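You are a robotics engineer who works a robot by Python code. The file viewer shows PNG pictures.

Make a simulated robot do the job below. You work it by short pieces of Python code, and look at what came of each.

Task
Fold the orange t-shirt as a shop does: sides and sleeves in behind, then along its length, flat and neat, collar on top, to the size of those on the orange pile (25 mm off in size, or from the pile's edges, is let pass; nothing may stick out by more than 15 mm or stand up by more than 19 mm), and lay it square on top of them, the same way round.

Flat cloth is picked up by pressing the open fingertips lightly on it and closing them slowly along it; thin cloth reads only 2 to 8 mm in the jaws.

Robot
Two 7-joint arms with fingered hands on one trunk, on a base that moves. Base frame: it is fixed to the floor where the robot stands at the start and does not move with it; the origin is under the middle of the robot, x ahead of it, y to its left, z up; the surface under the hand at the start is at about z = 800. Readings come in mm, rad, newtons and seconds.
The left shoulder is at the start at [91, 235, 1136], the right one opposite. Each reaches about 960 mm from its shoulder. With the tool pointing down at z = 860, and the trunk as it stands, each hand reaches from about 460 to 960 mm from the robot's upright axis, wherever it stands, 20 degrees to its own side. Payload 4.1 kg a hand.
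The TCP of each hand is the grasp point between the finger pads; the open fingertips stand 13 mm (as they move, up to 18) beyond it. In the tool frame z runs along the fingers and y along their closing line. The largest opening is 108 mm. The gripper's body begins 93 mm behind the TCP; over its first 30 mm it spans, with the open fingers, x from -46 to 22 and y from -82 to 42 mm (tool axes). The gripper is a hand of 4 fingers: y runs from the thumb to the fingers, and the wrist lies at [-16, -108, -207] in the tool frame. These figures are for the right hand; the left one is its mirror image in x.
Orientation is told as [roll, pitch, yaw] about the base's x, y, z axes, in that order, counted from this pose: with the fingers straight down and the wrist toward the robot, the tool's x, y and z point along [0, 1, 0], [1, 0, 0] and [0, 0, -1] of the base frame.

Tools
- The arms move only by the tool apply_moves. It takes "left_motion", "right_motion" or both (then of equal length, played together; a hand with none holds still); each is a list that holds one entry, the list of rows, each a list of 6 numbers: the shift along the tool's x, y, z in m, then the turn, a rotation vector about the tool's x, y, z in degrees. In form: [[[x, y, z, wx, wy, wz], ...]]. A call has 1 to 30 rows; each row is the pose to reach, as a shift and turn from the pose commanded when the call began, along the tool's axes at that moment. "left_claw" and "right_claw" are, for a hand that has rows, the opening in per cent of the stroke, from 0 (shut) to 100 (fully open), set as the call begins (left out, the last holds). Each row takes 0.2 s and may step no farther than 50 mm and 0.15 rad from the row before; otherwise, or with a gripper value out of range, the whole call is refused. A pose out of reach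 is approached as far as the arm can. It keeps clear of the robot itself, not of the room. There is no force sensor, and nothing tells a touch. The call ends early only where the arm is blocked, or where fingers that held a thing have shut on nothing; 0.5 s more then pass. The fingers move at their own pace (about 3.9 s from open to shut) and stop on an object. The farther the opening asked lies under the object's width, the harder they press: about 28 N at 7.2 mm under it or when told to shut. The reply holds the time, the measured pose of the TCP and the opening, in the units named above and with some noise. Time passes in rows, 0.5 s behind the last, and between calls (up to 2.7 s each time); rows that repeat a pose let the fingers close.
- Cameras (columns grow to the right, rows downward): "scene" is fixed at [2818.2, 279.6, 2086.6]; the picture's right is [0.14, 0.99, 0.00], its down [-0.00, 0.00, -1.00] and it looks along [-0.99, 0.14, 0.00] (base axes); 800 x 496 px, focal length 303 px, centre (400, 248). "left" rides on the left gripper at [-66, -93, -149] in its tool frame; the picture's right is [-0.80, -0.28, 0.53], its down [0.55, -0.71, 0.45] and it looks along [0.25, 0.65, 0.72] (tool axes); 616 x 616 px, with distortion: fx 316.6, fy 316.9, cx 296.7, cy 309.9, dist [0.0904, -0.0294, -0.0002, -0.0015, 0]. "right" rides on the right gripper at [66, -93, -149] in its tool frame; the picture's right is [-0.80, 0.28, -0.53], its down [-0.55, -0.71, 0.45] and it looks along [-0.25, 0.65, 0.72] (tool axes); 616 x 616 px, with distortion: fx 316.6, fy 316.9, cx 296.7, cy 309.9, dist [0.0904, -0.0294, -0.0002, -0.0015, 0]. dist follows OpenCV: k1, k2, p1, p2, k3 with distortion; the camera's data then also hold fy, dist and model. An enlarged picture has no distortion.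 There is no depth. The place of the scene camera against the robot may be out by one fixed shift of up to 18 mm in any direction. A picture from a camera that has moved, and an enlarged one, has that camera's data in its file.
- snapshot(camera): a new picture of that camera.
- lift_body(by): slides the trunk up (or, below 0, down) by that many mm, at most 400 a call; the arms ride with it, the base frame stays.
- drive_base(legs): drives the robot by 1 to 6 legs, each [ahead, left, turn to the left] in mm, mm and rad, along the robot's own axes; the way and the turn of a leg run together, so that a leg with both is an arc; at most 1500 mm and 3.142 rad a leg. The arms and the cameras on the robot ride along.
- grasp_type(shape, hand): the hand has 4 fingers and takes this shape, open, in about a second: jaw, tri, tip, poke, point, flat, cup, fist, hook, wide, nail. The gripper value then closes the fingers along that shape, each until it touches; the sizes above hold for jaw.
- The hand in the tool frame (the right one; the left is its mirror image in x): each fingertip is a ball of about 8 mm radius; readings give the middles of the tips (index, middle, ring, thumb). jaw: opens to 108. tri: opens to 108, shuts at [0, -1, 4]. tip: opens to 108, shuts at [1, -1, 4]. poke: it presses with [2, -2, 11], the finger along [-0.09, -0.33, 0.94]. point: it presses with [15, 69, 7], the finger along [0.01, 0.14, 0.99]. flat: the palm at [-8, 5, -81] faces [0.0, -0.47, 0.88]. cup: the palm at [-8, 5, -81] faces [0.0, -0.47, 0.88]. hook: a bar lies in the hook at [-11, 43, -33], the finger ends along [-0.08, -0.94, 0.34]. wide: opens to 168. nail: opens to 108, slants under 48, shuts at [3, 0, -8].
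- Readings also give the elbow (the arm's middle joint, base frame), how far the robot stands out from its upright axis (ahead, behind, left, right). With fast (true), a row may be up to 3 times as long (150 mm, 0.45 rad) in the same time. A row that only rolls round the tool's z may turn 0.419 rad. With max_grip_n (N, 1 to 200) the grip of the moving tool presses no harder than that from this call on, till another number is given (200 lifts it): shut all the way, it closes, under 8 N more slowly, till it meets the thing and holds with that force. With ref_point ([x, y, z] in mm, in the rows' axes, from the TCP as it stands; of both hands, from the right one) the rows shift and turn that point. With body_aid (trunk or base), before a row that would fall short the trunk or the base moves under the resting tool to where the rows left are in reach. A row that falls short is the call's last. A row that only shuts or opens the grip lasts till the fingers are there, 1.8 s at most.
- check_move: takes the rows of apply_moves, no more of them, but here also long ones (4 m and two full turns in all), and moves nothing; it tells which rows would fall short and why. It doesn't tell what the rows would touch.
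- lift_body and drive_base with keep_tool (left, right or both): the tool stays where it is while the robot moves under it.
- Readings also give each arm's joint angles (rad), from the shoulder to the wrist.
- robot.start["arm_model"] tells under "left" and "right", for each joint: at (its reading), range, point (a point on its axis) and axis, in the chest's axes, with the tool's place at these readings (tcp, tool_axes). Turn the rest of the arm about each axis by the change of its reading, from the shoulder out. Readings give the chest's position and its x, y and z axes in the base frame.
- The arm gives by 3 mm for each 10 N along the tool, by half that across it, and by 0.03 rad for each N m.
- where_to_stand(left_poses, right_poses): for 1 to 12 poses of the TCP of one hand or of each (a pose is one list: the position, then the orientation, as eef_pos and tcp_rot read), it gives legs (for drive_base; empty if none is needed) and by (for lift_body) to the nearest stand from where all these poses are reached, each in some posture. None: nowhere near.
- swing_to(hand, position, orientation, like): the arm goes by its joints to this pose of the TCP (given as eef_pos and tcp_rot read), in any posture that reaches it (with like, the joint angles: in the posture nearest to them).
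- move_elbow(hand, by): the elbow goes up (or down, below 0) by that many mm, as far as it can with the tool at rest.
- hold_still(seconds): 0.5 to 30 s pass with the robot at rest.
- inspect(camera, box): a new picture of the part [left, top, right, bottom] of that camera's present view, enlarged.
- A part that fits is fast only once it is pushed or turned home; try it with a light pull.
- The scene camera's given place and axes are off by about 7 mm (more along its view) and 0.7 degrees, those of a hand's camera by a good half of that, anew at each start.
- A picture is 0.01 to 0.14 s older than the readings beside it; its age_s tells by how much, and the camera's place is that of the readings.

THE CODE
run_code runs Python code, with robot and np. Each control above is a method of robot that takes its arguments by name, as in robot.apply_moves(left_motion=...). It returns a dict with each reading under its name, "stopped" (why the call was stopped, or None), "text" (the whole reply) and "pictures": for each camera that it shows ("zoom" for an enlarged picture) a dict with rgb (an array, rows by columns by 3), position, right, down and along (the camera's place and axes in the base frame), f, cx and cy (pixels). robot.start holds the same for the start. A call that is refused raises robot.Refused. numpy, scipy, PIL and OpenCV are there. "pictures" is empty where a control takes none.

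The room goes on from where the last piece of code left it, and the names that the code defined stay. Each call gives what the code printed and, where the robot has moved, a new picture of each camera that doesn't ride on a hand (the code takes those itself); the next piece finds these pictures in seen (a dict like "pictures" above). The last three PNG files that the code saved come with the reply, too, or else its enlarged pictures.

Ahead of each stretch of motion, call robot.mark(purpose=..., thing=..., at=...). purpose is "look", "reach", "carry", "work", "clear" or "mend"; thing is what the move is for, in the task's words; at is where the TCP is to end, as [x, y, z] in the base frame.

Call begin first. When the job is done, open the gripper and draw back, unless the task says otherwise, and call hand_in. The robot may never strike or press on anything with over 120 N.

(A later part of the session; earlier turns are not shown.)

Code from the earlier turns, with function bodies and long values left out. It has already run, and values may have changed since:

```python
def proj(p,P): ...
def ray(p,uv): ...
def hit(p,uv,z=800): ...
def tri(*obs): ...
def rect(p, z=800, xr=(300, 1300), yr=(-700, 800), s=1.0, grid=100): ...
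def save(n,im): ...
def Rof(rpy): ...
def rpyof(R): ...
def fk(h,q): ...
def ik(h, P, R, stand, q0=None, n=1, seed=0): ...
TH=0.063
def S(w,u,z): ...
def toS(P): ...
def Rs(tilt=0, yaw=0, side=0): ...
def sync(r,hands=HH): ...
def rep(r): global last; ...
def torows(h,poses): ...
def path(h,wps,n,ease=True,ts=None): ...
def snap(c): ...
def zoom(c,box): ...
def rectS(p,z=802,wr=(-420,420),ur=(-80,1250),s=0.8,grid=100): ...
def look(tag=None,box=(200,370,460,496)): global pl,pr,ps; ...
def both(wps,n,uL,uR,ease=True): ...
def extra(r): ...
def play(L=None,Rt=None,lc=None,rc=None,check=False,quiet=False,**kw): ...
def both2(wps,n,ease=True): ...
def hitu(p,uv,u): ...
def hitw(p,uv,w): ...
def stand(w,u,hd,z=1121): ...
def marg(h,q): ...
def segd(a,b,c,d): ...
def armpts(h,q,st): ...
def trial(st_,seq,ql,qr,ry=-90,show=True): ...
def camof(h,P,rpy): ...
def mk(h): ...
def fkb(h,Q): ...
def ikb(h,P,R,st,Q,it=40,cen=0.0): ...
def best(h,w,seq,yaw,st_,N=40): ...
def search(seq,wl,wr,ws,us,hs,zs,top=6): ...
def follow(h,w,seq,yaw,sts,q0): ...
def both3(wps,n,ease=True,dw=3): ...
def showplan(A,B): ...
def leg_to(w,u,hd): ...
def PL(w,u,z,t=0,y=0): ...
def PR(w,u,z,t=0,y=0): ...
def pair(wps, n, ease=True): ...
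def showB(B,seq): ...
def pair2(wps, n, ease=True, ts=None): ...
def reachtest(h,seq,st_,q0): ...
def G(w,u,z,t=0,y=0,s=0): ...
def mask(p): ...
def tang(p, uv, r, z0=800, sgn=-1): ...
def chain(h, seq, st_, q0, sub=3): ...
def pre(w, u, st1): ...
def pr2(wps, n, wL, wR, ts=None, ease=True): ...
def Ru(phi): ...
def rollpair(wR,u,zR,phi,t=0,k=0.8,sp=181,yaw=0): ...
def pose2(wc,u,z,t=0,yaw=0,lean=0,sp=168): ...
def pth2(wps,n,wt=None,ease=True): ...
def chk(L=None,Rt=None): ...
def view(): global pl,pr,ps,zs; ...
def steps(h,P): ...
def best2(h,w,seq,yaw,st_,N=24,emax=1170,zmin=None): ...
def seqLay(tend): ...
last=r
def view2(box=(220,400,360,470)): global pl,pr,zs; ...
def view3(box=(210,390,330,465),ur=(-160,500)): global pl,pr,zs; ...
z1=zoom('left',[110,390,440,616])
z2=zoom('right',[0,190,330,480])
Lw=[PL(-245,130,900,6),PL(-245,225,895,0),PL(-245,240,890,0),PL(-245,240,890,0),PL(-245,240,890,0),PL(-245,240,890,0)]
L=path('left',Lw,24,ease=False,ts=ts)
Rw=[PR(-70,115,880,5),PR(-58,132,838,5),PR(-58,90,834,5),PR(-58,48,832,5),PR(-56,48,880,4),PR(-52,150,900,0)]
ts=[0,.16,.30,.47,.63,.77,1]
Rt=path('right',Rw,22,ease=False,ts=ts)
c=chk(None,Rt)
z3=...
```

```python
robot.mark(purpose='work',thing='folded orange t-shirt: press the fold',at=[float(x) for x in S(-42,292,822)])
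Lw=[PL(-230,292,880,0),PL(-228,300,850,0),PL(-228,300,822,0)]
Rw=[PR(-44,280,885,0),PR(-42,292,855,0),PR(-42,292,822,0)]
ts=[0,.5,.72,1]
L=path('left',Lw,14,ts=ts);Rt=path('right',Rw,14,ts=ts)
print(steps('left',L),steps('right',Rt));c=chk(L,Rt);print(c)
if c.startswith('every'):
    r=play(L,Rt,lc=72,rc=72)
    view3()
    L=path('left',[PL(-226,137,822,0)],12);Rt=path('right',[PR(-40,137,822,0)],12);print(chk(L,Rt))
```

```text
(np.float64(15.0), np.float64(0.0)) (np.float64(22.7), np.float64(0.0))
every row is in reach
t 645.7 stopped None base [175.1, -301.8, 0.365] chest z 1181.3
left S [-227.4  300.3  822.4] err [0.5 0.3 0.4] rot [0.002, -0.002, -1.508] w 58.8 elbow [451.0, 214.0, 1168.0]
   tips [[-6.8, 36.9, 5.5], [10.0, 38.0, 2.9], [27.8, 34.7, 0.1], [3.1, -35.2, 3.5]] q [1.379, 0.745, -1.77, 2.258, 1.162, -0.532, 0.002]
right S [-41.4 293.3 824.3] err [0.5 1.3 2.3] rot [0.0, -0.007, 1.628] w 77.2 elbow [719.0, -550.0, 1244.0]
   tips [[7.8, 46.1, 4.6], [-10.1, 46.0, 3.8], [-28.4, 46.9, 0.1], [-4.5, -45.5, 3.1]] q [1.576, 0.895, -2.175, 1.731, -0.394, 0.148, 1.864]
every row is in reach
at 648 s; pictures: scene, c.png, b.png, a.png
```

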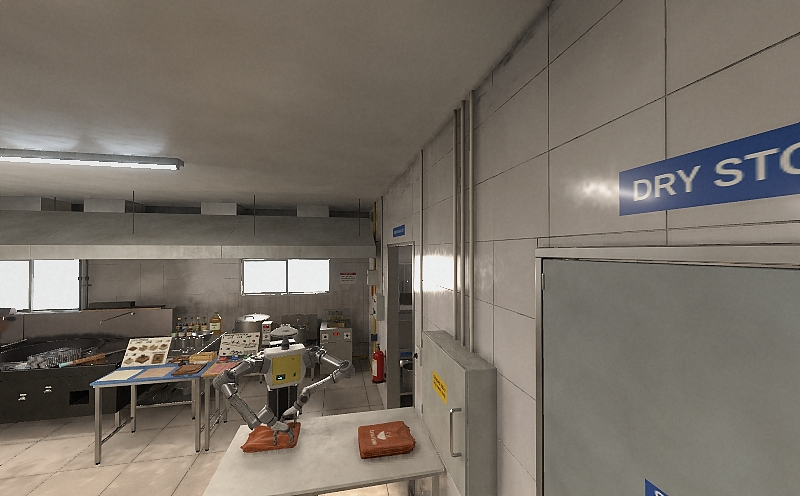

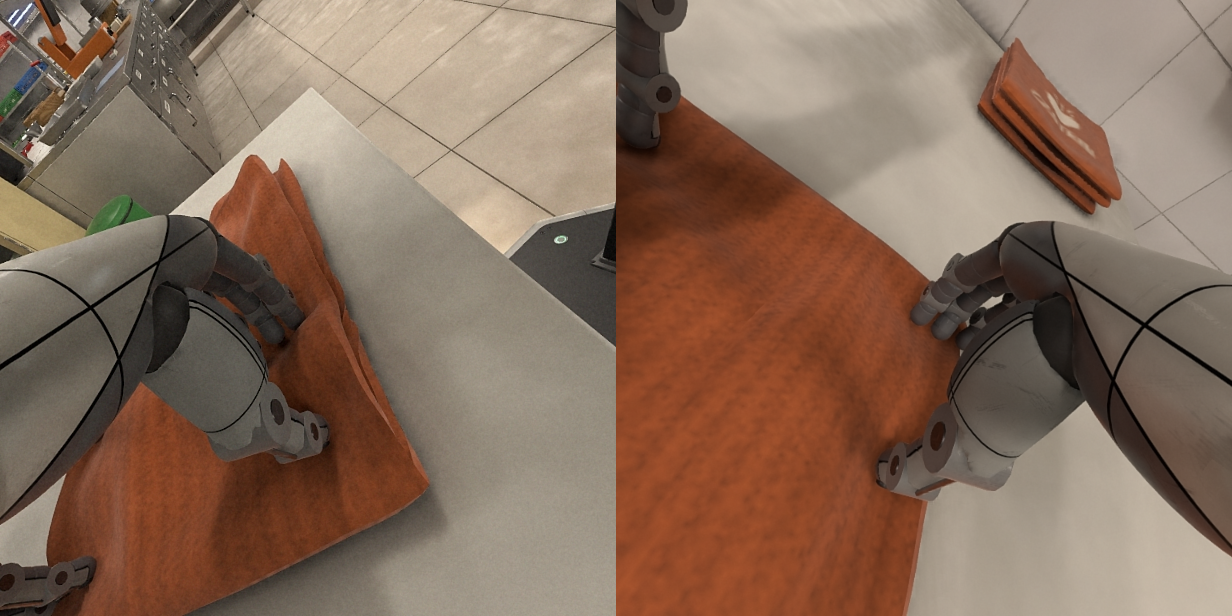

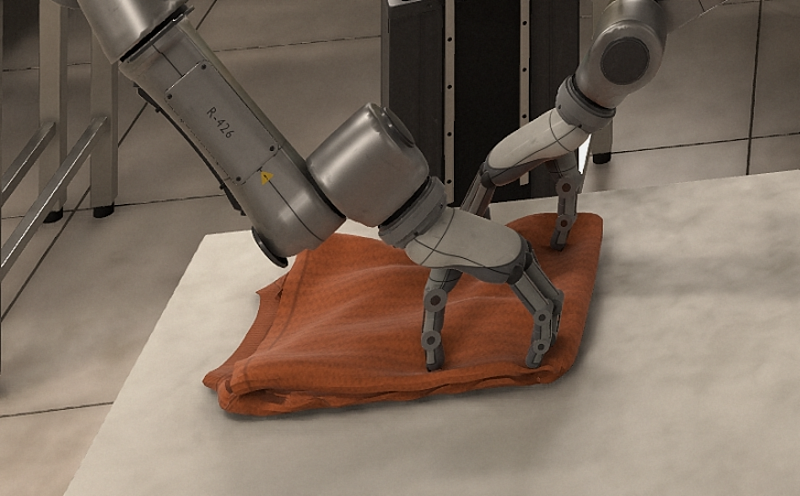

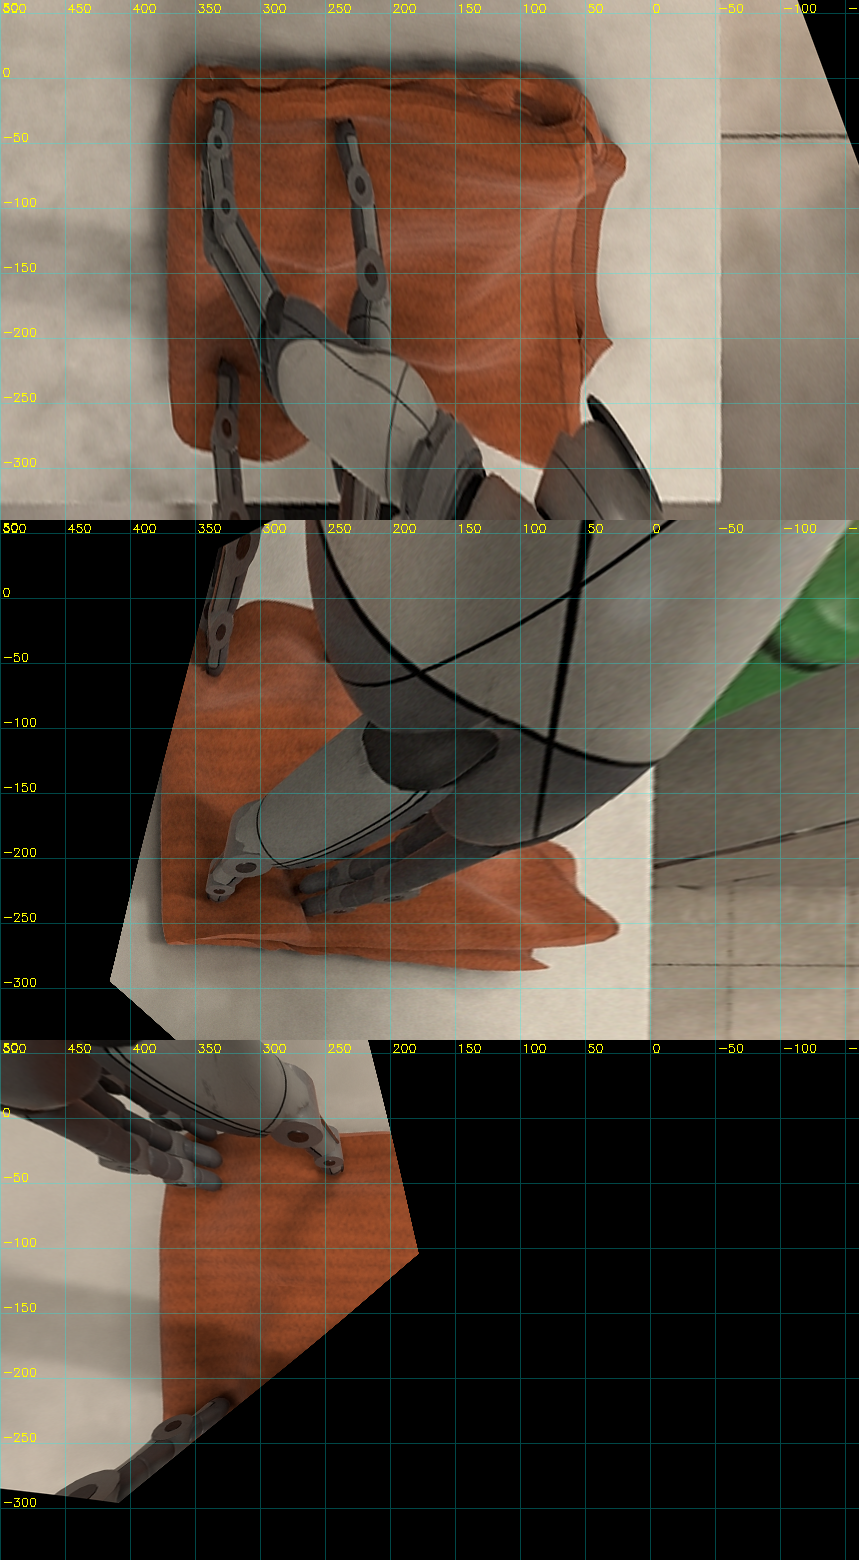

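```python
robot.mark(purpose='carry',thing='folded orange t-shirt: slide its collar end over the table end to grip all layers',at=[float(x) for x in S(-42,134,823)])
L=path('left',[PL(-228,137,822,0)],14);Rt=path('right',[PR(-42,134,823,0)],14)
c=chk(L,Rt);print(c)
if c.startswith('every'):
    r=play(L,Rt)
    view3((195,390,315,465),(-220,400))
```

```text
every row is in reach
t 651.5 stopped None base [175.1, -301.8, 0.365] chest z 1181.0
left S [-226.5  137.   822.3] err [1.5 0.1 0.3] rot [0.002, 0.0, -1.506] w 51.0 elbow [524.0, 87.0, 1112.0]
   tips [[-9.4, 32.3, 4.6], [10.2, 30.5, 4.2], [28.6, 27.6, -0.1], [3.1, -35.2, 3.5]] q [1.356, 0.337, -1.662, 2.073, 1.009, -0.695, 0.295]
right S [-42.6 135.3 824.5] err [-0.6  1.3  1.5] rot [0.002, -0.007, 1.63] w 65.3 elbow [668.0, -690.0, 1242.0]
   tips [[8.8, 43.5, 5.7], [-9.0, 40.7, 3.9], [-28.4, 36.1, -0.4], [-3.5, -38.1, 2.6]] q [1.435, 1.271, -2.122, 1.838, -0.463, 0.293, 1.637]
at 653 s; pictures: scene, c.png, b.png, a.png
```

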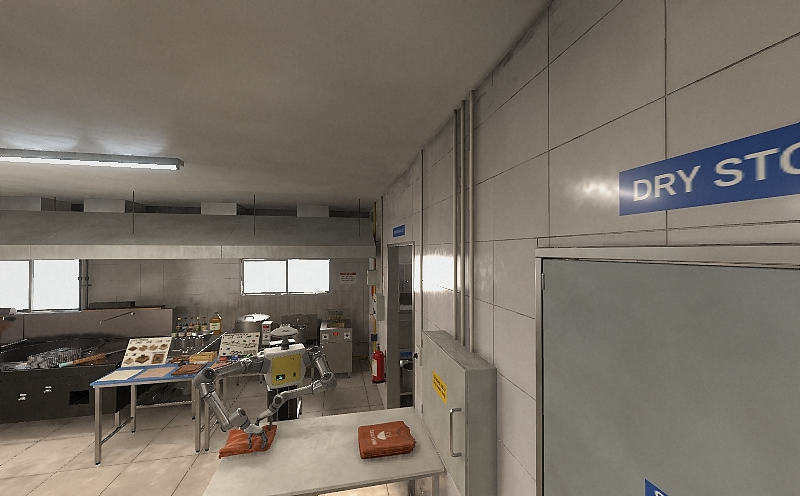

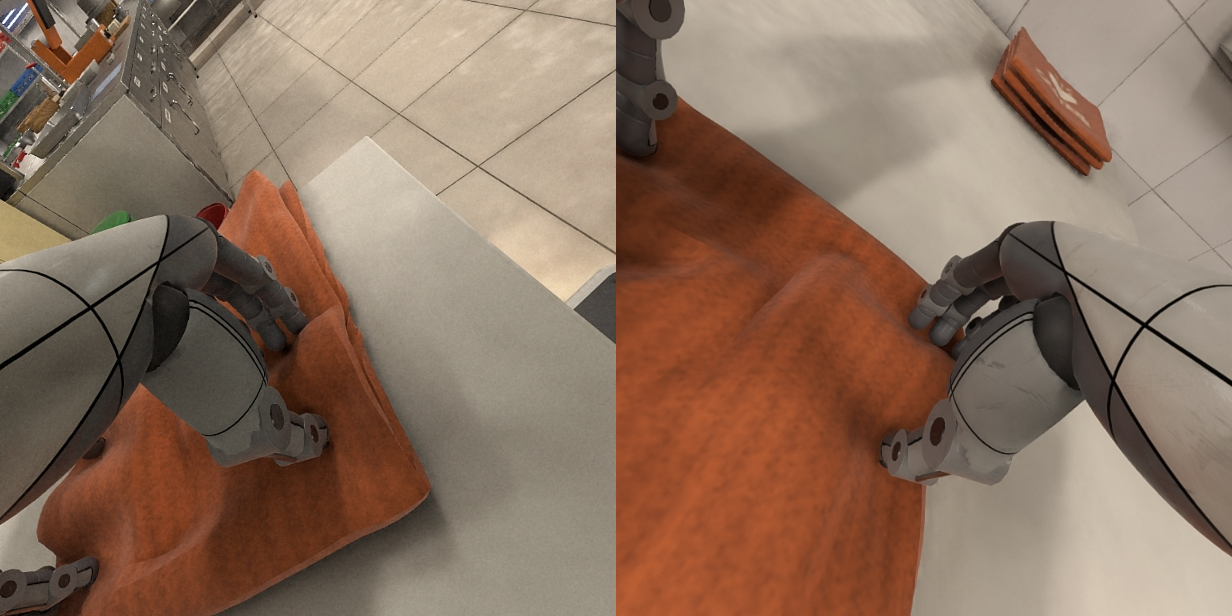

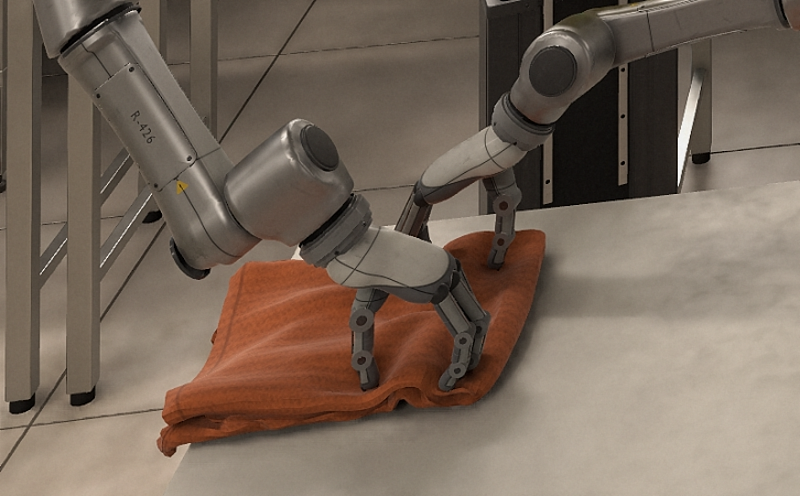

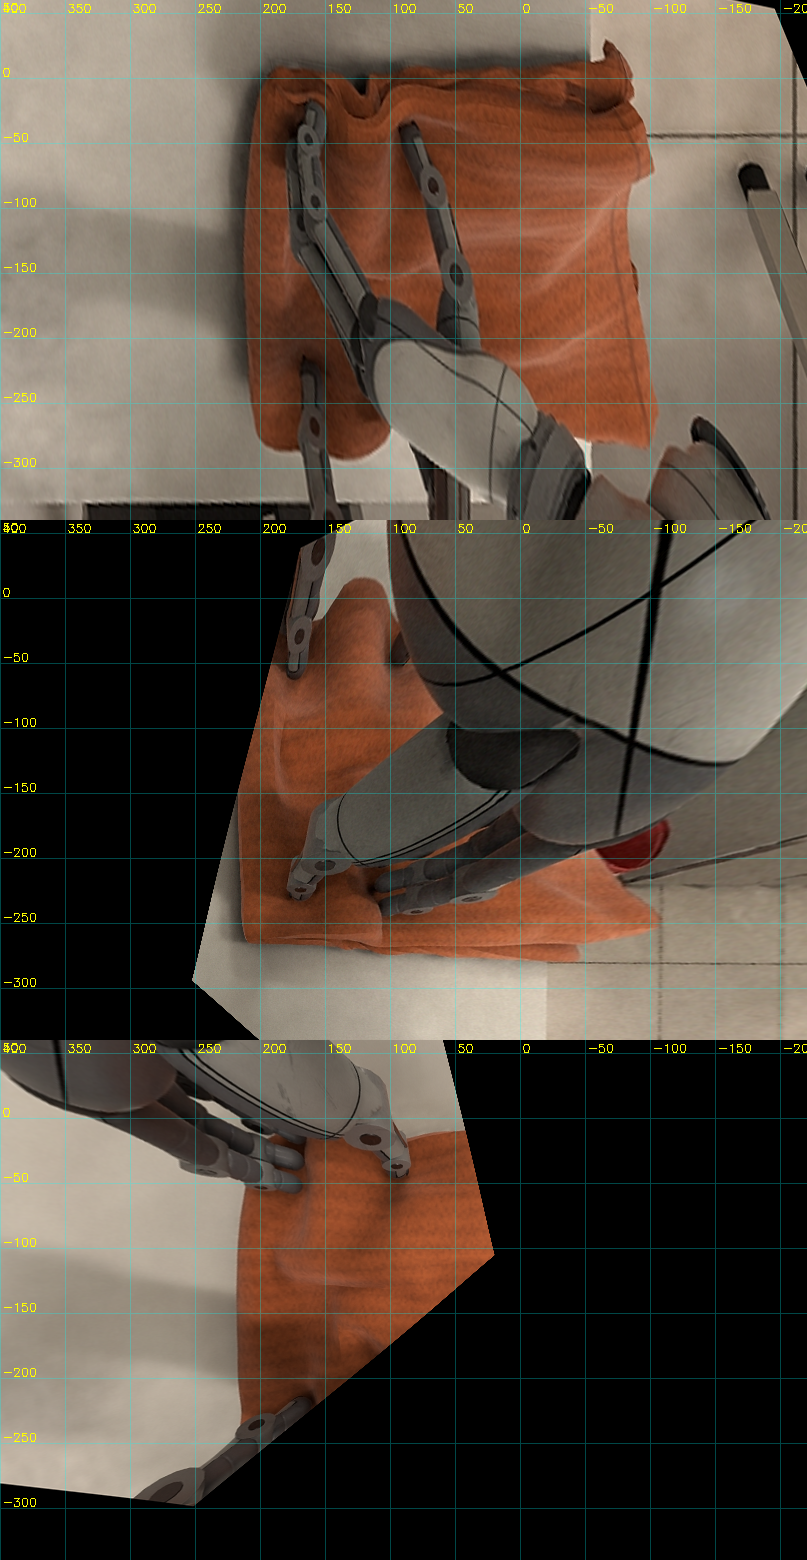

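```python
L=[PL(-228,137-d,z,0) for d,z in [(2,823),(5,824),(8,825),(10,825),(10,826),(10,827),(10,829),(10,833),(10,841),(10,853),(10,868)]]
Rt=[PR(-42,134-d,z+1,0) for d,z in [(2,823),(5,824),(8,825),(10,825),(10,826),(10,827),(10,829),(10,833),(10,841),(10,853),(10,868)]]
c=chk(L,Rt);print(c)
if c.startswith('every'):
    r=play(L,Rt,lc=80,rc=80)
    view3((195,390,315,465),(-220,400))
```

```text
every row is in reach
t 658.2 stopped None base [175.1, -301.8, 0.365] chest z 1181.0
left S [-227.1  127.   867.7] err [ 0.9  0.1 -0.3] rot [0.002, 0.0, -1.506] w 86.0 elbow [533.0, 82.0, 1144.0]
   tips [[-8.9, 50.0, 3.3], [10.1, 50.9, 4.8], [27.9, 51.0, 1.2], [5.6, -50.6, 3.2]] q [1.433, 0.342, -1.597, 2.117, 1.086, -0.728, 0.326]
right S [-42.5 124.2 868.7] err [-0.5  0.2 -0.3] rot [0.002, -0.003, 1.628] w 87.4 elbow [653.0, -703.0, 1276.0]
   tips [[8.9, 50.5, 3.8], [-9.7, 49.7, 3.8], [-28.0, 51.2, 0.9], [-5.5, -51.5, 2.5]] q [1.559, 1.339, -2.178, 1.885, -0.49, 0.354, 1.698]
at 658 s; pictures: scene, c.png, b.png, a.png
```

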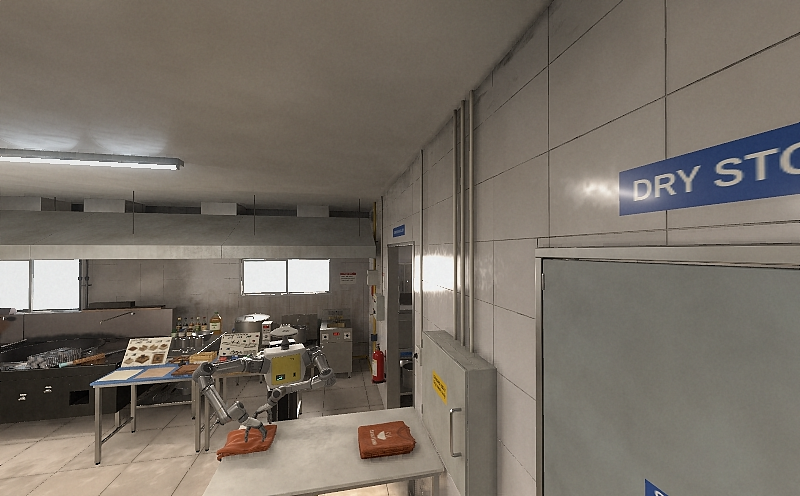

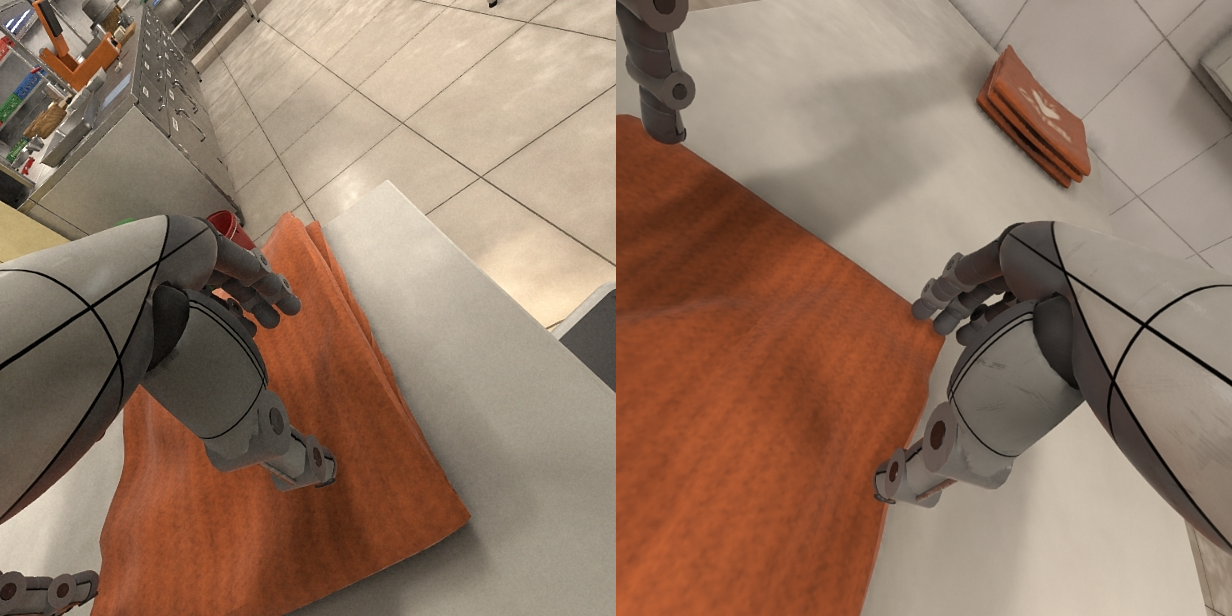

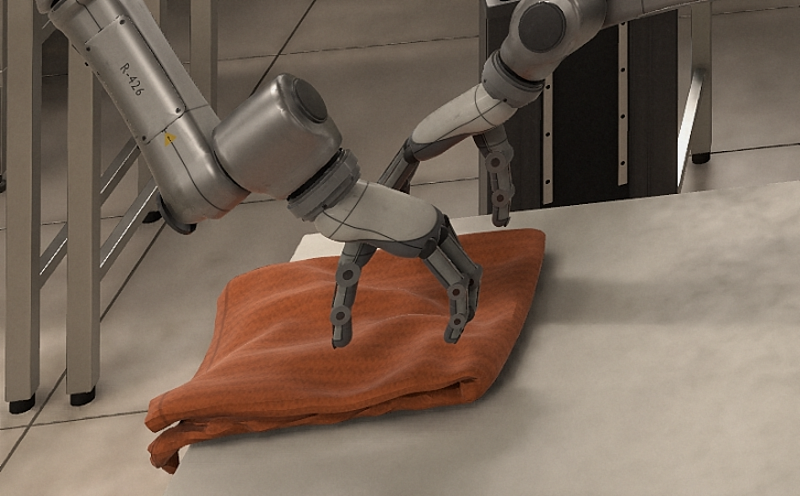

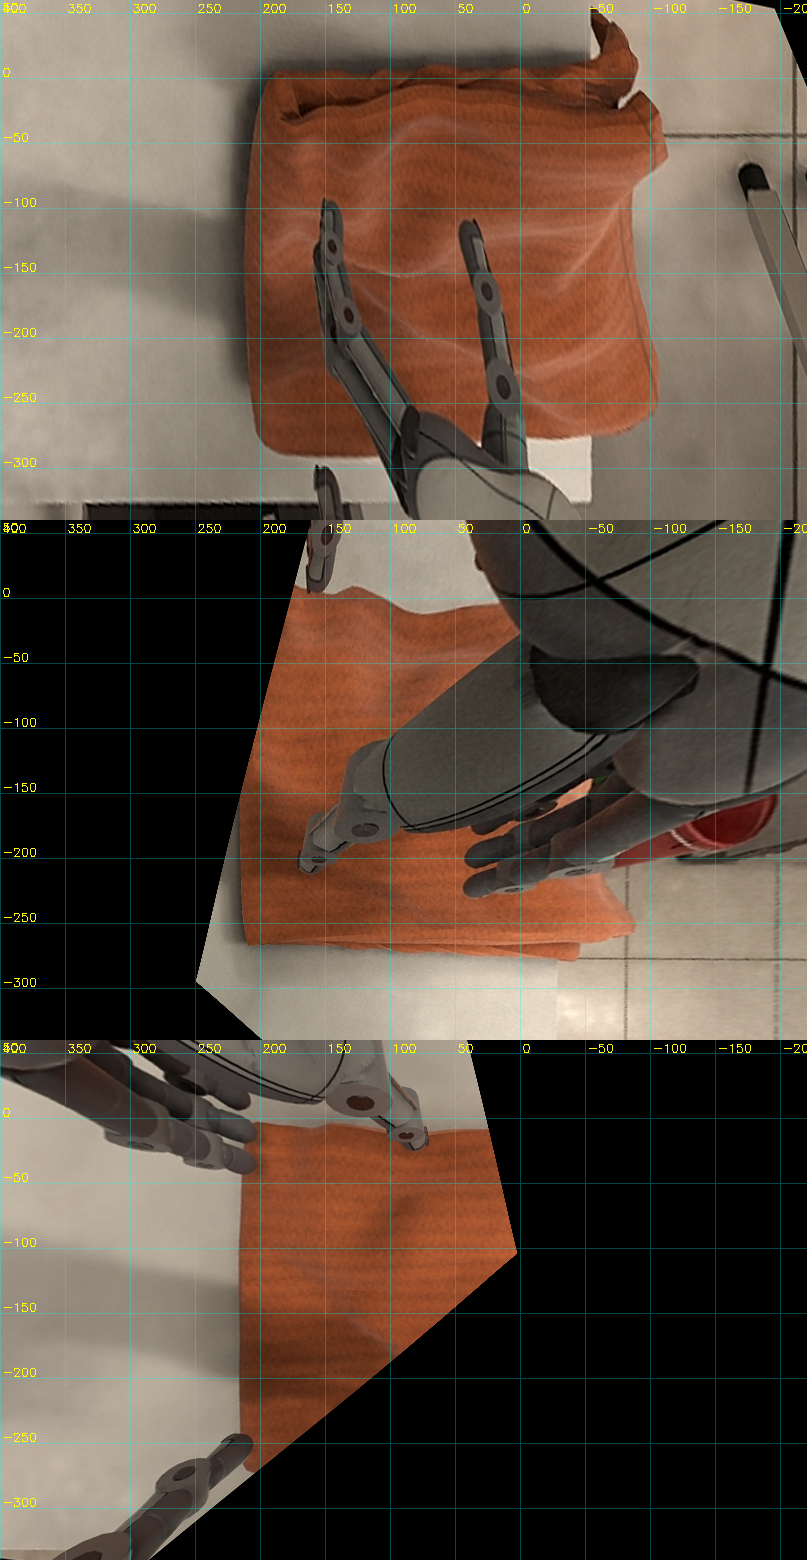

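```python
seqP=[(-190,790,85),(-70,790,85),(-55,880,70),(-20,980,50),(20,1080,28),(50,1185,8)]
for st_ in [(-138,-640,90,1181),(-138,-700,90,1181),(-138,-760,90,1181),(-138,-700,90,1250)]:
    s_,h_=best2('right',-48,seqP,90,st_,N=40)
    print(st_,s_)
    for q,e in h_: print('   ',q,e)
s_,h_=best2('right',155,seqLay(-25),90,(-500,660,52,1200),N=40);print(s_)
for q,e in h_: print('   ',q,e)
s_,h_=best2('left',-25,seqLay(-25),90,(-500,660,52,1200),N=40);print(s_)
for q,e in h_: print('   ',q,e)
```

```text
(-138, -640, 90, 1181) 0.21
    [ 0.2   0.51 -1.32  1.49 -1.86 -1.58  2.18] [ 259. -481.  842.]
    [ 0.35  0.45 -1.21  1.28 -1.77 -1.45  2.32] [ 231. -420.  851.]
    [ 0.32  0.55 -1.09  1.76 -1.42 -1.18  1.87] [ 268. -428.  865.]
    [ 0.45  0.46 -0.89  2.12 -0.7  -1.28  1.17] [ 236. -375.  876.]
    [ 0.82  0.37 -0.61  2.14 -0.03 -1.76  0.87] [ 179. -255.  961.]
    [ 1.37  0.71 -0.78  1.91  0.86 -1.8   1.19] [ 238. -192. 1192.]
(-138, -700, 90, 1181) 0.29
    [ 0.36  0.5  -1.41  1.4  -1.7  -1.62  2.23] [ 250. -481.  859.]
    [ 0.5   0.42 -1.3   1.12 -1.63 -1.48  2.4 ] [ 214. -427.  872.]
    [ 0.5   0.57 -1.17  1.63 -1.3  -1.22  1.97] [ 265. -427.  896.]
    [ 0.63  0.56 -0.97  1.96 -0.6  -1.26  1.36] [ 258. -381.  928.]
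    [ 0.96  0.55 -0.76  1.98  0.14 -1.58  1.08] [ 226. -290. 1026.]
    [ 1.38  0.62 -0.75  1.67  0.79 -1.71  1.03] [ 206. -241. 1184.]
(-138, -760, 90, 1181) 0.43
    [ 0.45  0.47 -1.39  1.28 -1.62 -1.58  2.31] [ 235. -507.  869.]
    [ 0.6   0.36 -1.31  0.93 -1.57 -1.44  2.52] [ 186. -452.  887.]
    [ 0.61  0.54 -1.18  1.46 -1.25 -1.17  2.06] [ 250. -450.  915.]
    [ 0.74  0.58 -0.99  1.79 -0.54 -1.16  1.46] [ 253. -409.  957.]
    [ 1.07  0.59 -0.85  1.78  0.21 -1.41  1.13] [ 228. -333. 1065.]
    [ 1.45  0.57 -0.8   1.4   0.78 -1.57  0.92] [ 178. -294. 1201.]
(-138, -700, 90, 1250) 0.32
    [ 0.33  0.39 -1.4   1.1  -1.74 -1.66  2.42] [ 212. -494.  908.]
    [ 0.48  0.28 -1.3   0.78 -1.69 -1.53  2.61] [ 164. -436.  922.]
    [ 0.46  0.5  -1.19  1.42 -1.42 -1.22  2.14] [ 246. -440.  947.]
    [ 0.53  0.53 -0.99  1.83 -0.75 -1.14  1.48] [ 254. -411.  970.]
    [ 0.84  0.52 -0.81  1.94  0.01 -1.48  1.1 ] [ 228. -317. 1051.]
    [ 1.23  0.57 -0.73  1.72  0.65 -1.69  1.02] [ 206. -249. 1191.]
0.45
    [ 0.03  1.71  0.39  2.05  1.98 -1.09 -0.1 ] [  47.  360. 1267.]
    [ 0.61  1.47 -0.24  2.06  1.66 -1.19  0.07] [  97.  443. 1202.]
    [ 0.9   1.2  -0.66  1.88  1.44 -1.34  0.14] [ 120.  558. 1163.]
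    [ 1.03  0.93 -0.88  1.57  1.32 -1.39  0.1 ] [ 107.  663. 1129.]
    [ 1.11  0.74 -0.99  1.27  1.29 -1.37  0.02] [  81.  736. 1117.]
    [ 1.18  0.66 -1.02  1.12  1.32 -1.37 -0.03] [  66.  772. 1130.]
0.29
    [ 2.62 -0.11 -1.57  1.36  2.04 -1.69  2.45] [-322.  837. 1467.]
    [ 2.45 -0.01 -1.71  1.55  1.95 -1.49  2.5 ] [-315.  911. 1455.]
    [ 2.2   0.12 -1.83  1.63  1.83 -1.26  2.45] [-316. 1012. 1409.]
    [ 1.96  0.19 -1.91  1.56  1.73 -1.11  2.32] [-325. 1086. 1335.]
    [ 1.8   0.22 -1.91  1.43  1.7  -1.07  2.17] [-336. 1120. 1282.]
    [ 1.78  0.26 -1.89  1.39  1.7  -1.1   2.09] [-346. 1132. 1279.]
at 658 s; pictures: none, as the robot has not moved
```

```python
def relp(a,l):
    x,y,h=last['robot x, y, heading'];b0=toS([x,y,0])[:2];h0=h-TH
    return b0+np.array([[np.cos(h0),-np.sin(h0)],[np.sin(h0),np.cos(h0)]])@np.array([a,l]),np.degrees(h0)
pL,h0=relp(590,105);pR,_=relp(590,-105);print(pL,pR,h0)
Lw=[G(-215,220,925,8,-60),G(-150,390,965,25,-15),G(pL[0],pL[1],965,45,h0)]
Rw=[G(-42,140,925,8,72),G(-38,210,965,25,42),G(pR[0],pR[1],965,45,h0)]
ts=[0,.28,.66,1]
L=path('left',Lw,22,ts=ts);Rt=path('right',Rw,22,ts=ts)
print(steps('left',L),steps('right',Rt));c=chk(L,Rt);print(c)
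```

```text
[-86.23149249 487.23194106] [-23.77113215 286.73579799] 17.303325412950862
(np.float64(31.5), np.float64(0.128)) (np.float64(13.9), np.float64(0.092))
every row is in reach
at 658 s; pictures: scene
```

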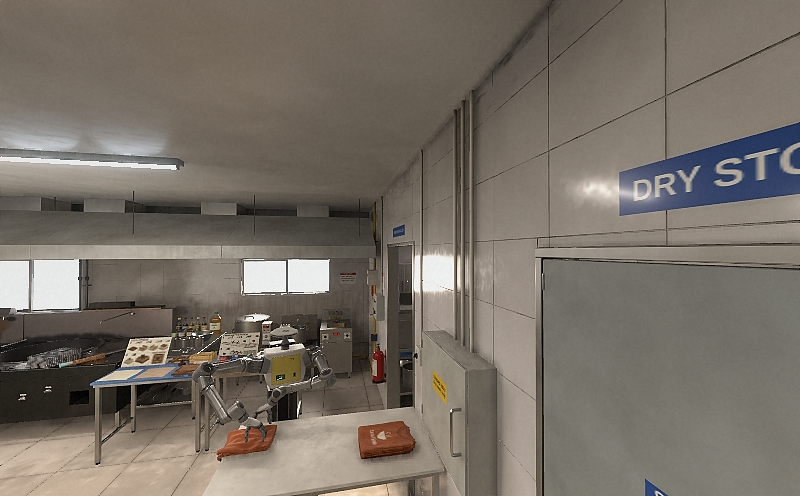

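```python
def cur_stand():
    x,y,h=last['robot x, y, heading'];b=toS([x,y,0])[:2];return (b[0],b[1],np.degrees(h-TH))
def legs_thru(sts):
    out=[];tr=[];a=cur_stand()
    for b in sts:
        h=np.radians(a[2]);th=np.radians(b[2]-a[2]);Rm=np.array([[np.cos(h),-np.sin(h)],[np.sin(h),np.cos(h)]])
        d=Rm.T@(np.array(b[:2])-np.array(a[:2]))
        Vf=lambda t:(np.array([[np.sin(t),-(1-np.cos(t))],[1-np.cos(t),np.sin(t)]])/t if abs(t)>1e-4 else np.eye(2))
        v=np.linalg.solve(Vf(th),d);out.append([float(v[0]),float(v[1]),float(th)])
        for s in np.linspace(0.1,1,10): tr.append([*(np.array(a[:2])+Rm@(Vf(th*s)@v*s)),a[2]+np.degrees(th*s)])
        a=b
    return out,np.array(tr)
legs,tr=legs_thru([(-700,-250,45),(-138,-760,90)])
print(np.round(legs,2));print(np.round(tr[::2]));print(np.linalg.norm(tr[:,:2]-[-325,-20],axis=1).min())
```

```text
[[-3.1168e+02 -3.5615e+02  4.8000e-01]
 [-2.6281e+02 -7.3309e+02  7.9000e-01]]
[[-636.  168.   20.]
 [-666.   78.   26.]
 [-687.  -14.   31.]
 [-699. -108.   37.]
 [-702. -203.   42.]
 [-664. -319.   50.]
 [-576. -448.   58.]
 [-470. -561.   68.]
 [-347. -656.   76.]
 [-210. -731.   86.]]
354.9839433835283
at 658 s; pictures: none, as the robot has not moved
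```

```python
robot.mark(purpose='reach',thing='overhanging collar end of the folded orange t-shirt',at=[float(x) for x in S(-232,-170,965)])
r=play(L,Rt,lc=100,rc=100)
legs,tr=legs_thru([(-710,-250,45),(-138,-760,90)])
r=robot.drive_base(legs=legs);rep(r);extra(r);sync(r);last=r
print(cur_stand())
view3((150,370,310,470),(-220,400))
```

```text
t 663.8 stopped None base [175.1, -301.8, 0.365] chest z 1185.6
left S [-85.6 487.5 964.3] err [ 0.6  0.3 -0.7] rot [-0.002, -0.784, 0.372] w 107.4 elbow [375.0, 257.0, 1089.0]
   tips [[-8.7, 61.4, 4.4], [8.8, 62.2, 4.0], [27.9, 61.6, 1.3], [7.2, -61.5, 2.0]] q [1.068, 0.86, -1.681, 2.278, -0.433, -1.707, 1.895]
right S [-23.5 286.1 964.9] err [ 0.3 -0.6 -0.1] rot [0.002, -0.787, 0.361] w 105.7 elbow [723.0, -536.0, 1186.0]
   tips [[9.2, 56.2, 4.5], [-9.9, 62.0, 4.3], [-27.3, 61.6, 1.5], [-7.7, -62.2, 1.6]] q [1.415, 0.813, -2.066, 2.297, -0.286, -1.799, 2.234]
t 670.6 stopped None base [716.6, -1240.6, 1.642] chest z 1185.6
left S [-254.  -169.   963.8] err [-126.2 -665.5   -1.2] rot [-0.003, -0.784, 1.649] w 107.4 elbow [233.0, -888.0, 1089.0]
   tips [[-8.7, 61.4, 4.4], [8.8, 62.2, 4.0], [27.9, 61.6, 1.3], [7.2, -61.5, 2.0]] q [1.068, 0.86, -1.679, 2.276, -0.433, -1.705, 1.895]
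right S [ -43.7 -167.8  965. ] err [   8.7 -454.9    0. ] rot [0.0, -0.785, 1.641] w 105.7 elbow [1093.0, -784.0, 1186.0]
   tips [[9.2, 56.2, 4.5], [-9.9, 62.0, 4.3], [-27.3, 61.6, 1.5], [-7.7, -62.2, 1.6]] q [1.415, 0.813, -2.065, 2.297, -0.286, -1.799, 2.234]
MSG ['cut short: leg 2']
(np.float64(-137.0), np.float64(-759.5), np.float64(90.47003585115698))
at 671 s; pictures: scene, c.png, b.png, a.png
```

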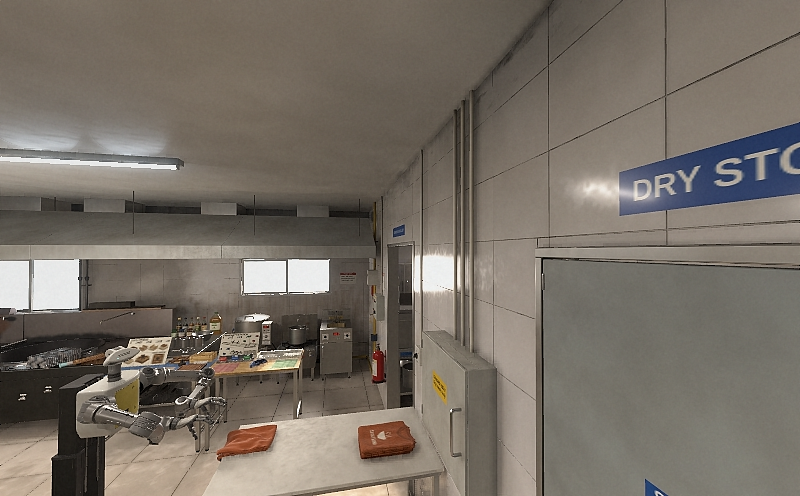

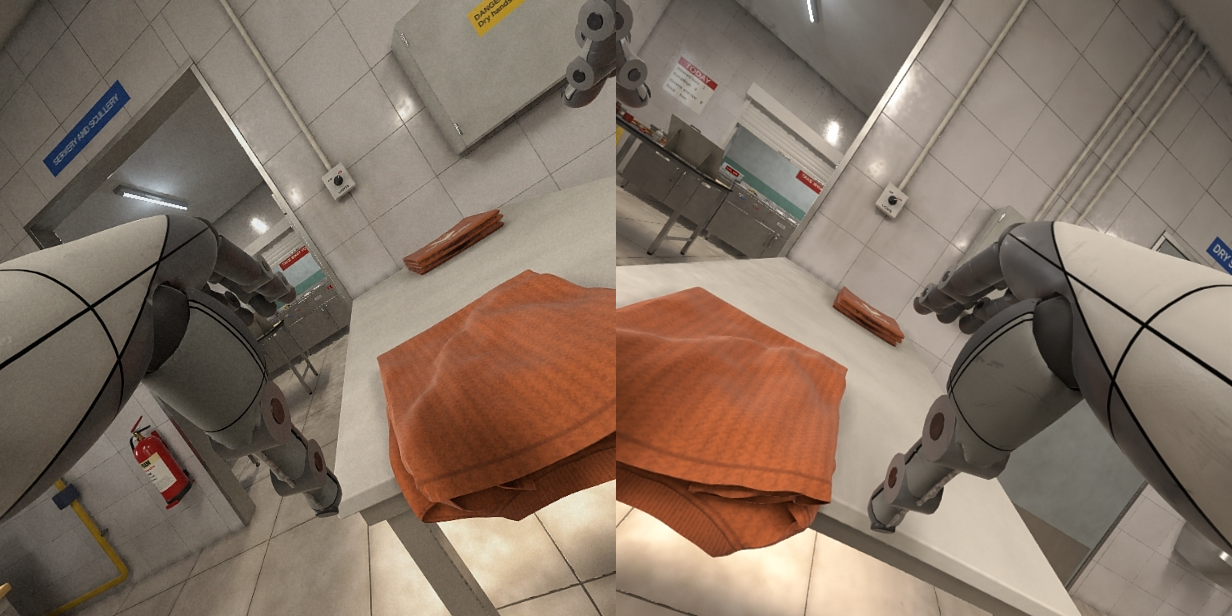

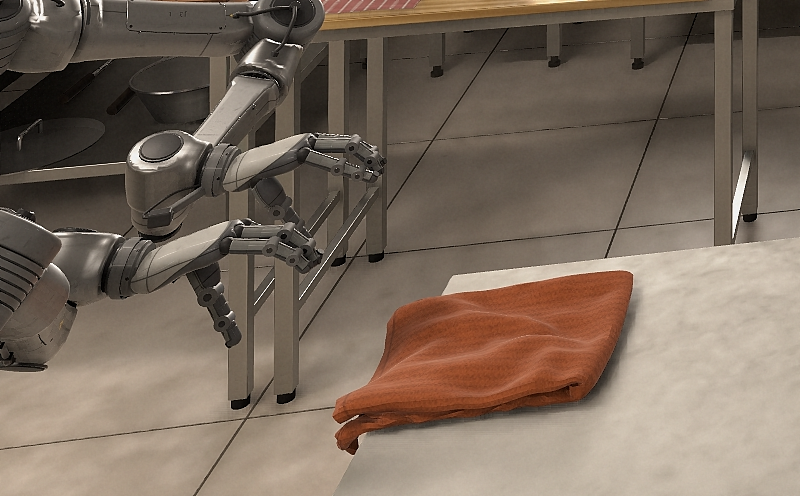

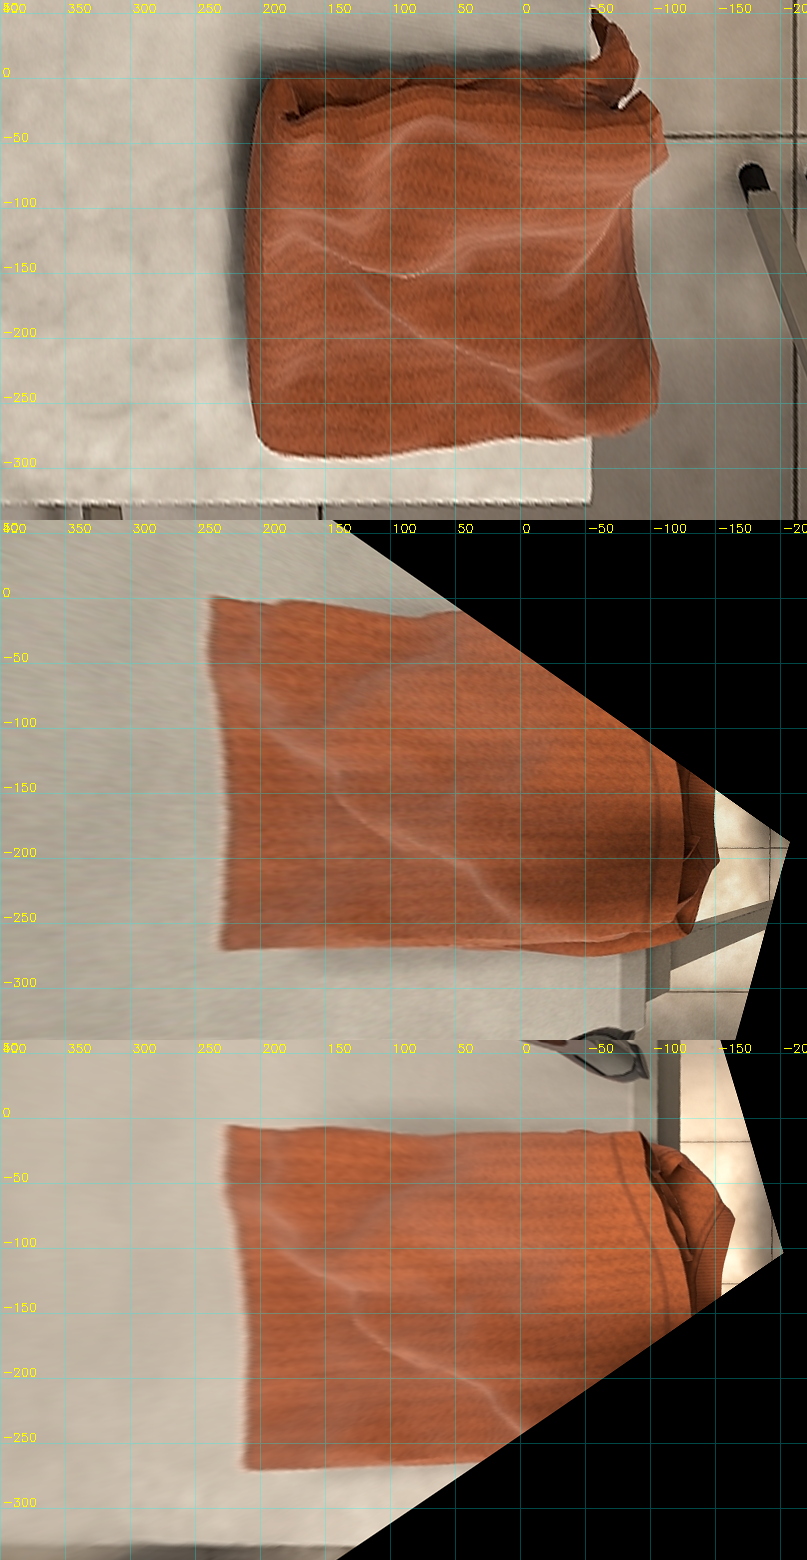

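```python
print(last['text'][:900]);print(last['stopped'])
z1=zoom('left',[340,420,616,560]);save('a',z1['rgb'])
z2=zoom('right',[0,420,280,580]);save('b',z2['rgb'])
z3=zoom('scene',[208,432,238,466]);save('c',z3['rgb'])
```

```text
clock: 670.6
left_eef_pos: [562.6, -658.7, 963.8]
left_tcp_rot: [-0.003, -0.784, 1.649]
left_gripper_width: 107.4
left_shape: jaw
left_fingertips: [[-8.7, 61.4, 4.4], [8.8, 62.2, 4.0], [27.9, 61.6, 1.3], [7.2, -61.5, 2.0]]
left_joint angles: [1.068, 0.86, -1.679, 2.276, -0.433, -1.705, 1.895]
left_elbow: [233.0, -888.0, 1089.0]
right_eef_pos: [772.4, -644.2, 965.0]
right_tcp_rot: [0.0, -0.785, 1.641]
right_gripper_width: 105.7
right_shape: jaw
right_fingertips: [[9.2, 56.2, 4.5], [-9.9, 62.0, 4.3], [-27.3, 61.6, 1.5], [-7.7, -62.2, 1.6]]
right_joint angles: [1.415, 0.813, -2.065, 2.297, -0.286, -1.799, 2.234]
right_elbow: [1093.0, -784.0, 1186.0]
trunk travel left (down, up): [-693.0, 247.0]
robot x, y, heading: [716.6, -1240.6, 1.642]
stands out: [650.0, 290.0, 530.0, 490.0]
chest position: [711.7, -1237.3, 1185.6]
chest axes: [[-0.0679, 0.9977, -0.0044], [-0.9977, -0.0679, -0.0007], [-
None
at 671 s; pictures: a.png, b.png, c.png
```

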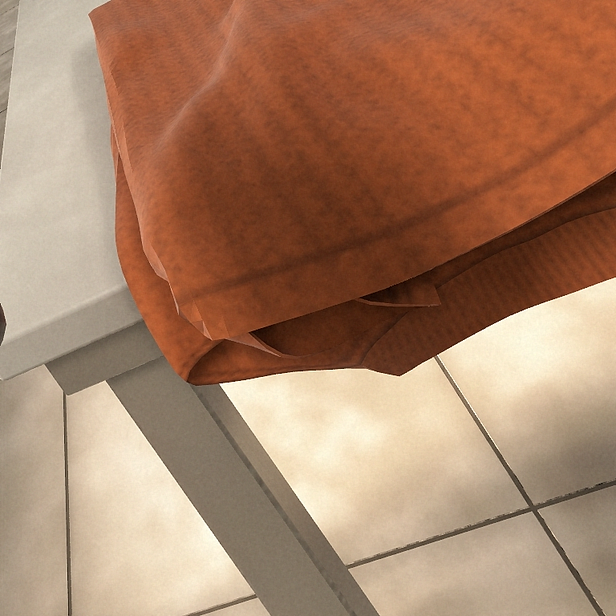

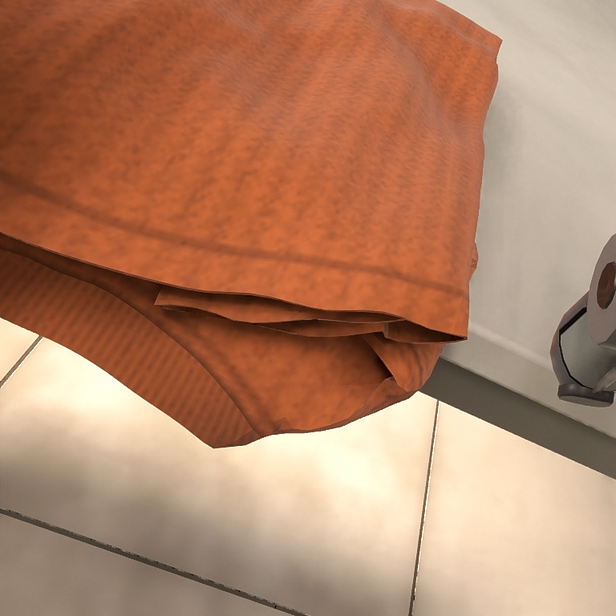

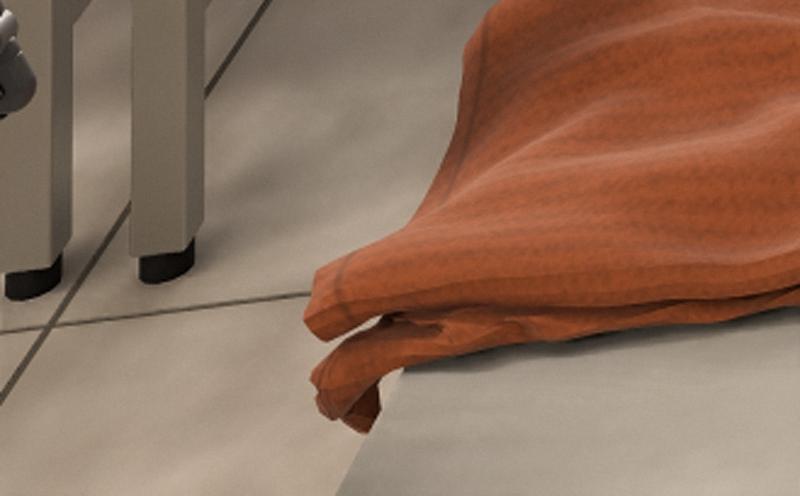

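```python
print(last['text'][850:])
def T(*o):
    x=tri(*o)
    if isinstance(x,tuple): return np.round(toS(x[0])),x[1:]
    return np.round(toS(x))
print('far collar tip',T((z2,(213,447)),(z3,(366,433))))
print('far shoulder corner',T((z2,(415,392)),(z3,(333,422))))
print('far hem corner',T((z2,(467,340)),(z3,(325,341))))
for uv in [(0,345),(60,315),(120,290)]: print('table edge L',np.round(toS(hit(z1,uv,800))))
for uv in [(480,335),(540,365)]: print('table edge R',np.round(toS(hit(z2,uv,800))))
for uv in [(402,372),(340,490)]: print('table edge S',np.round(toS(hit(z3,uv,800))))
for w in (-208,): print('near collar tip',np.round(toS(hitw(z1,(399,375),w))))
print('near shoulder corner',np.round(toS(hitw(z1,(190,384),-272))), 'near hem corner',np.round(toS(hitw(z1,(215,338),-258))))
```

```text
0.9977, -0.0044], [-0.9977, -0.0679, -0.0007], [-0.001, 0.0043, 1.0]]
cut short: leg 2
far collar tip (array([-63., -93., 741.]), ([1.8, 1.8],))
far shoulder corner (array([ -9., -86., 784.]), ([3.4, 3.4],))
far hem corner (array([ -8., -90., 817.]), ([1.2, 1.2],))
table edge L [-347.  -49.  800.]
table edge L [-316.  -48.  800.]
table edge L [-286.  -50.  800.]
table edge R [  7. -60. 800.]
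table edge R [ 37. -61. 800.]
table edge S [ -6. -61. 800.]
table edge S [ 66. -60. 800.]
near collar tip [-987.  456.  748.]
near shoulder corner [-1051.   453.   782.] near hem corner [-1036.   467.   782.]
at 671 s; pictures: none, as the robot has not moved
```

```python
print('near collar tip',np.round(hitw(z1,(399,375),-208)),'near shoulder corner',np.round(hitw(z1,(190,384),-270)), 'near hem corner',np.round(hitw(z1,(215,338),-258)))
wL,wR=-237,-33
def GG(w,u,z,t): return G(w,u,z,t,90)
Lw=[GG(wL-5,-200,900,66),GG(wL,-190,820,86),GG(wL,-160,799,90)]
Rw=[GG(wR-3,-200,900,66),GG(wR,-190,820,86),GG(wR,-160,799,90)]
L=path('left',Lw,14);Rt=path('right',Rw,14)
print(steps('left',L),steps('right',Rt));print(chk(L,Rt))
ext=[(-77,799,90),(-82,841,90),(-60,869,90),(-60,828,88),(-50,900,72),(-20,990,50),(20,1090,28),(45,1185,10)]
print(chk(L+[GG(wL,*e) for e in ext],Rt+[GG(wR,*e) for e in ext]))
```

```text
near collar tip [-208.  -81.  748.] near shoulder corner [-270.  -94.  787.] near hem corner [-258.  -73.  782.]
(np.float64(17.8), np.float64(0.079)) (np.float64(17.8), np.float64(0.078))
every row is in reach
every row is in reach
at 671 s; pictures: scene
```

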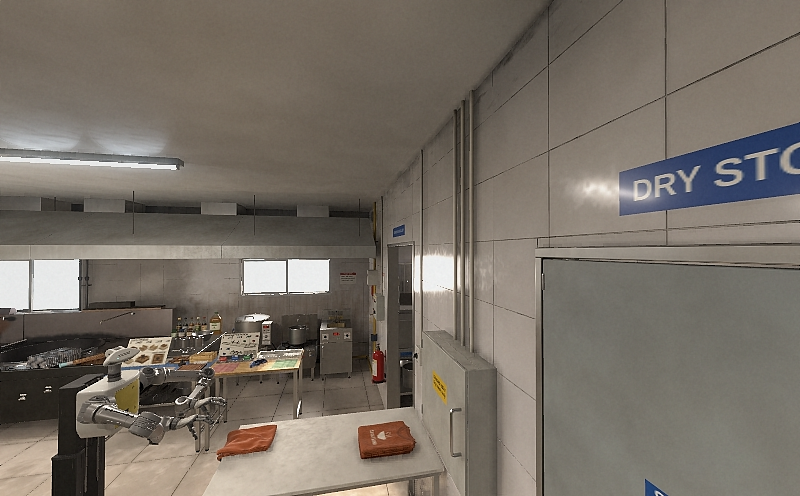

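```python
c_=camof('left',S(-226.7,400.6,1091.6),[0.0,0.351,-1.503])
for nm,uv in [('bucket base',(185,168)),('bin base',(150,205))]: print(nm,np.round(toS(hit(c_,uv,0))))
robot.mark(purpose='reach',thing='overhanging collar end of the folded orange t-shirt',at=[float(x) for x in S(wL,-160,799)])
r=play(L,Rt,lc=80,rc=80)
pl=snap('left');pr=snap('right');save('c',np.hstack([pl['rgb'],pr['rgb']]))
z3=zoom('scene',[180,415,250,480]);save('b',z3['rgb'])
```

```text
bucket base [  239. -1174.     0.]
bin base [  541. -1144.     0.]
t 673.8 stopped None base [716.6, -1240.7, 1.642] chest z 1185.5
left S [-236.3 -160.2  799.4] err [ 0.8 -0.2  0.4] rot [2.349, -1.567, -0.715] w 86.7 elbow [339.0, -959.0, 901.0]
   tips [[-9.7, 50.6, 3.6], [9.2, 50.8, 3.4], [27.6, 51.3, 1.6], [6.8, -49.9, 3.2]] q [0.632, 0.449, -1.618, 1.141, -1.456, -1.759, 2.402]
right S [ -31.7 -159.9  799.3] err [1.3 0.2 0.3] rot [1.976, -1.571, -0.347] w 85.7 elbow [1057.0, -910.0, 906.1]
   tips [[7.5, 50.9, 4.0], [-9.9, 51.4, 3.7], [-27.7, 51.8, 0.8], [-6.6, -51.1, 2.8]] q [0.637, 0.482, -1.641, 1.162, -1.428, -1.784, 2.414]
at 674 s; pictures: scene, c.png, b.png
```

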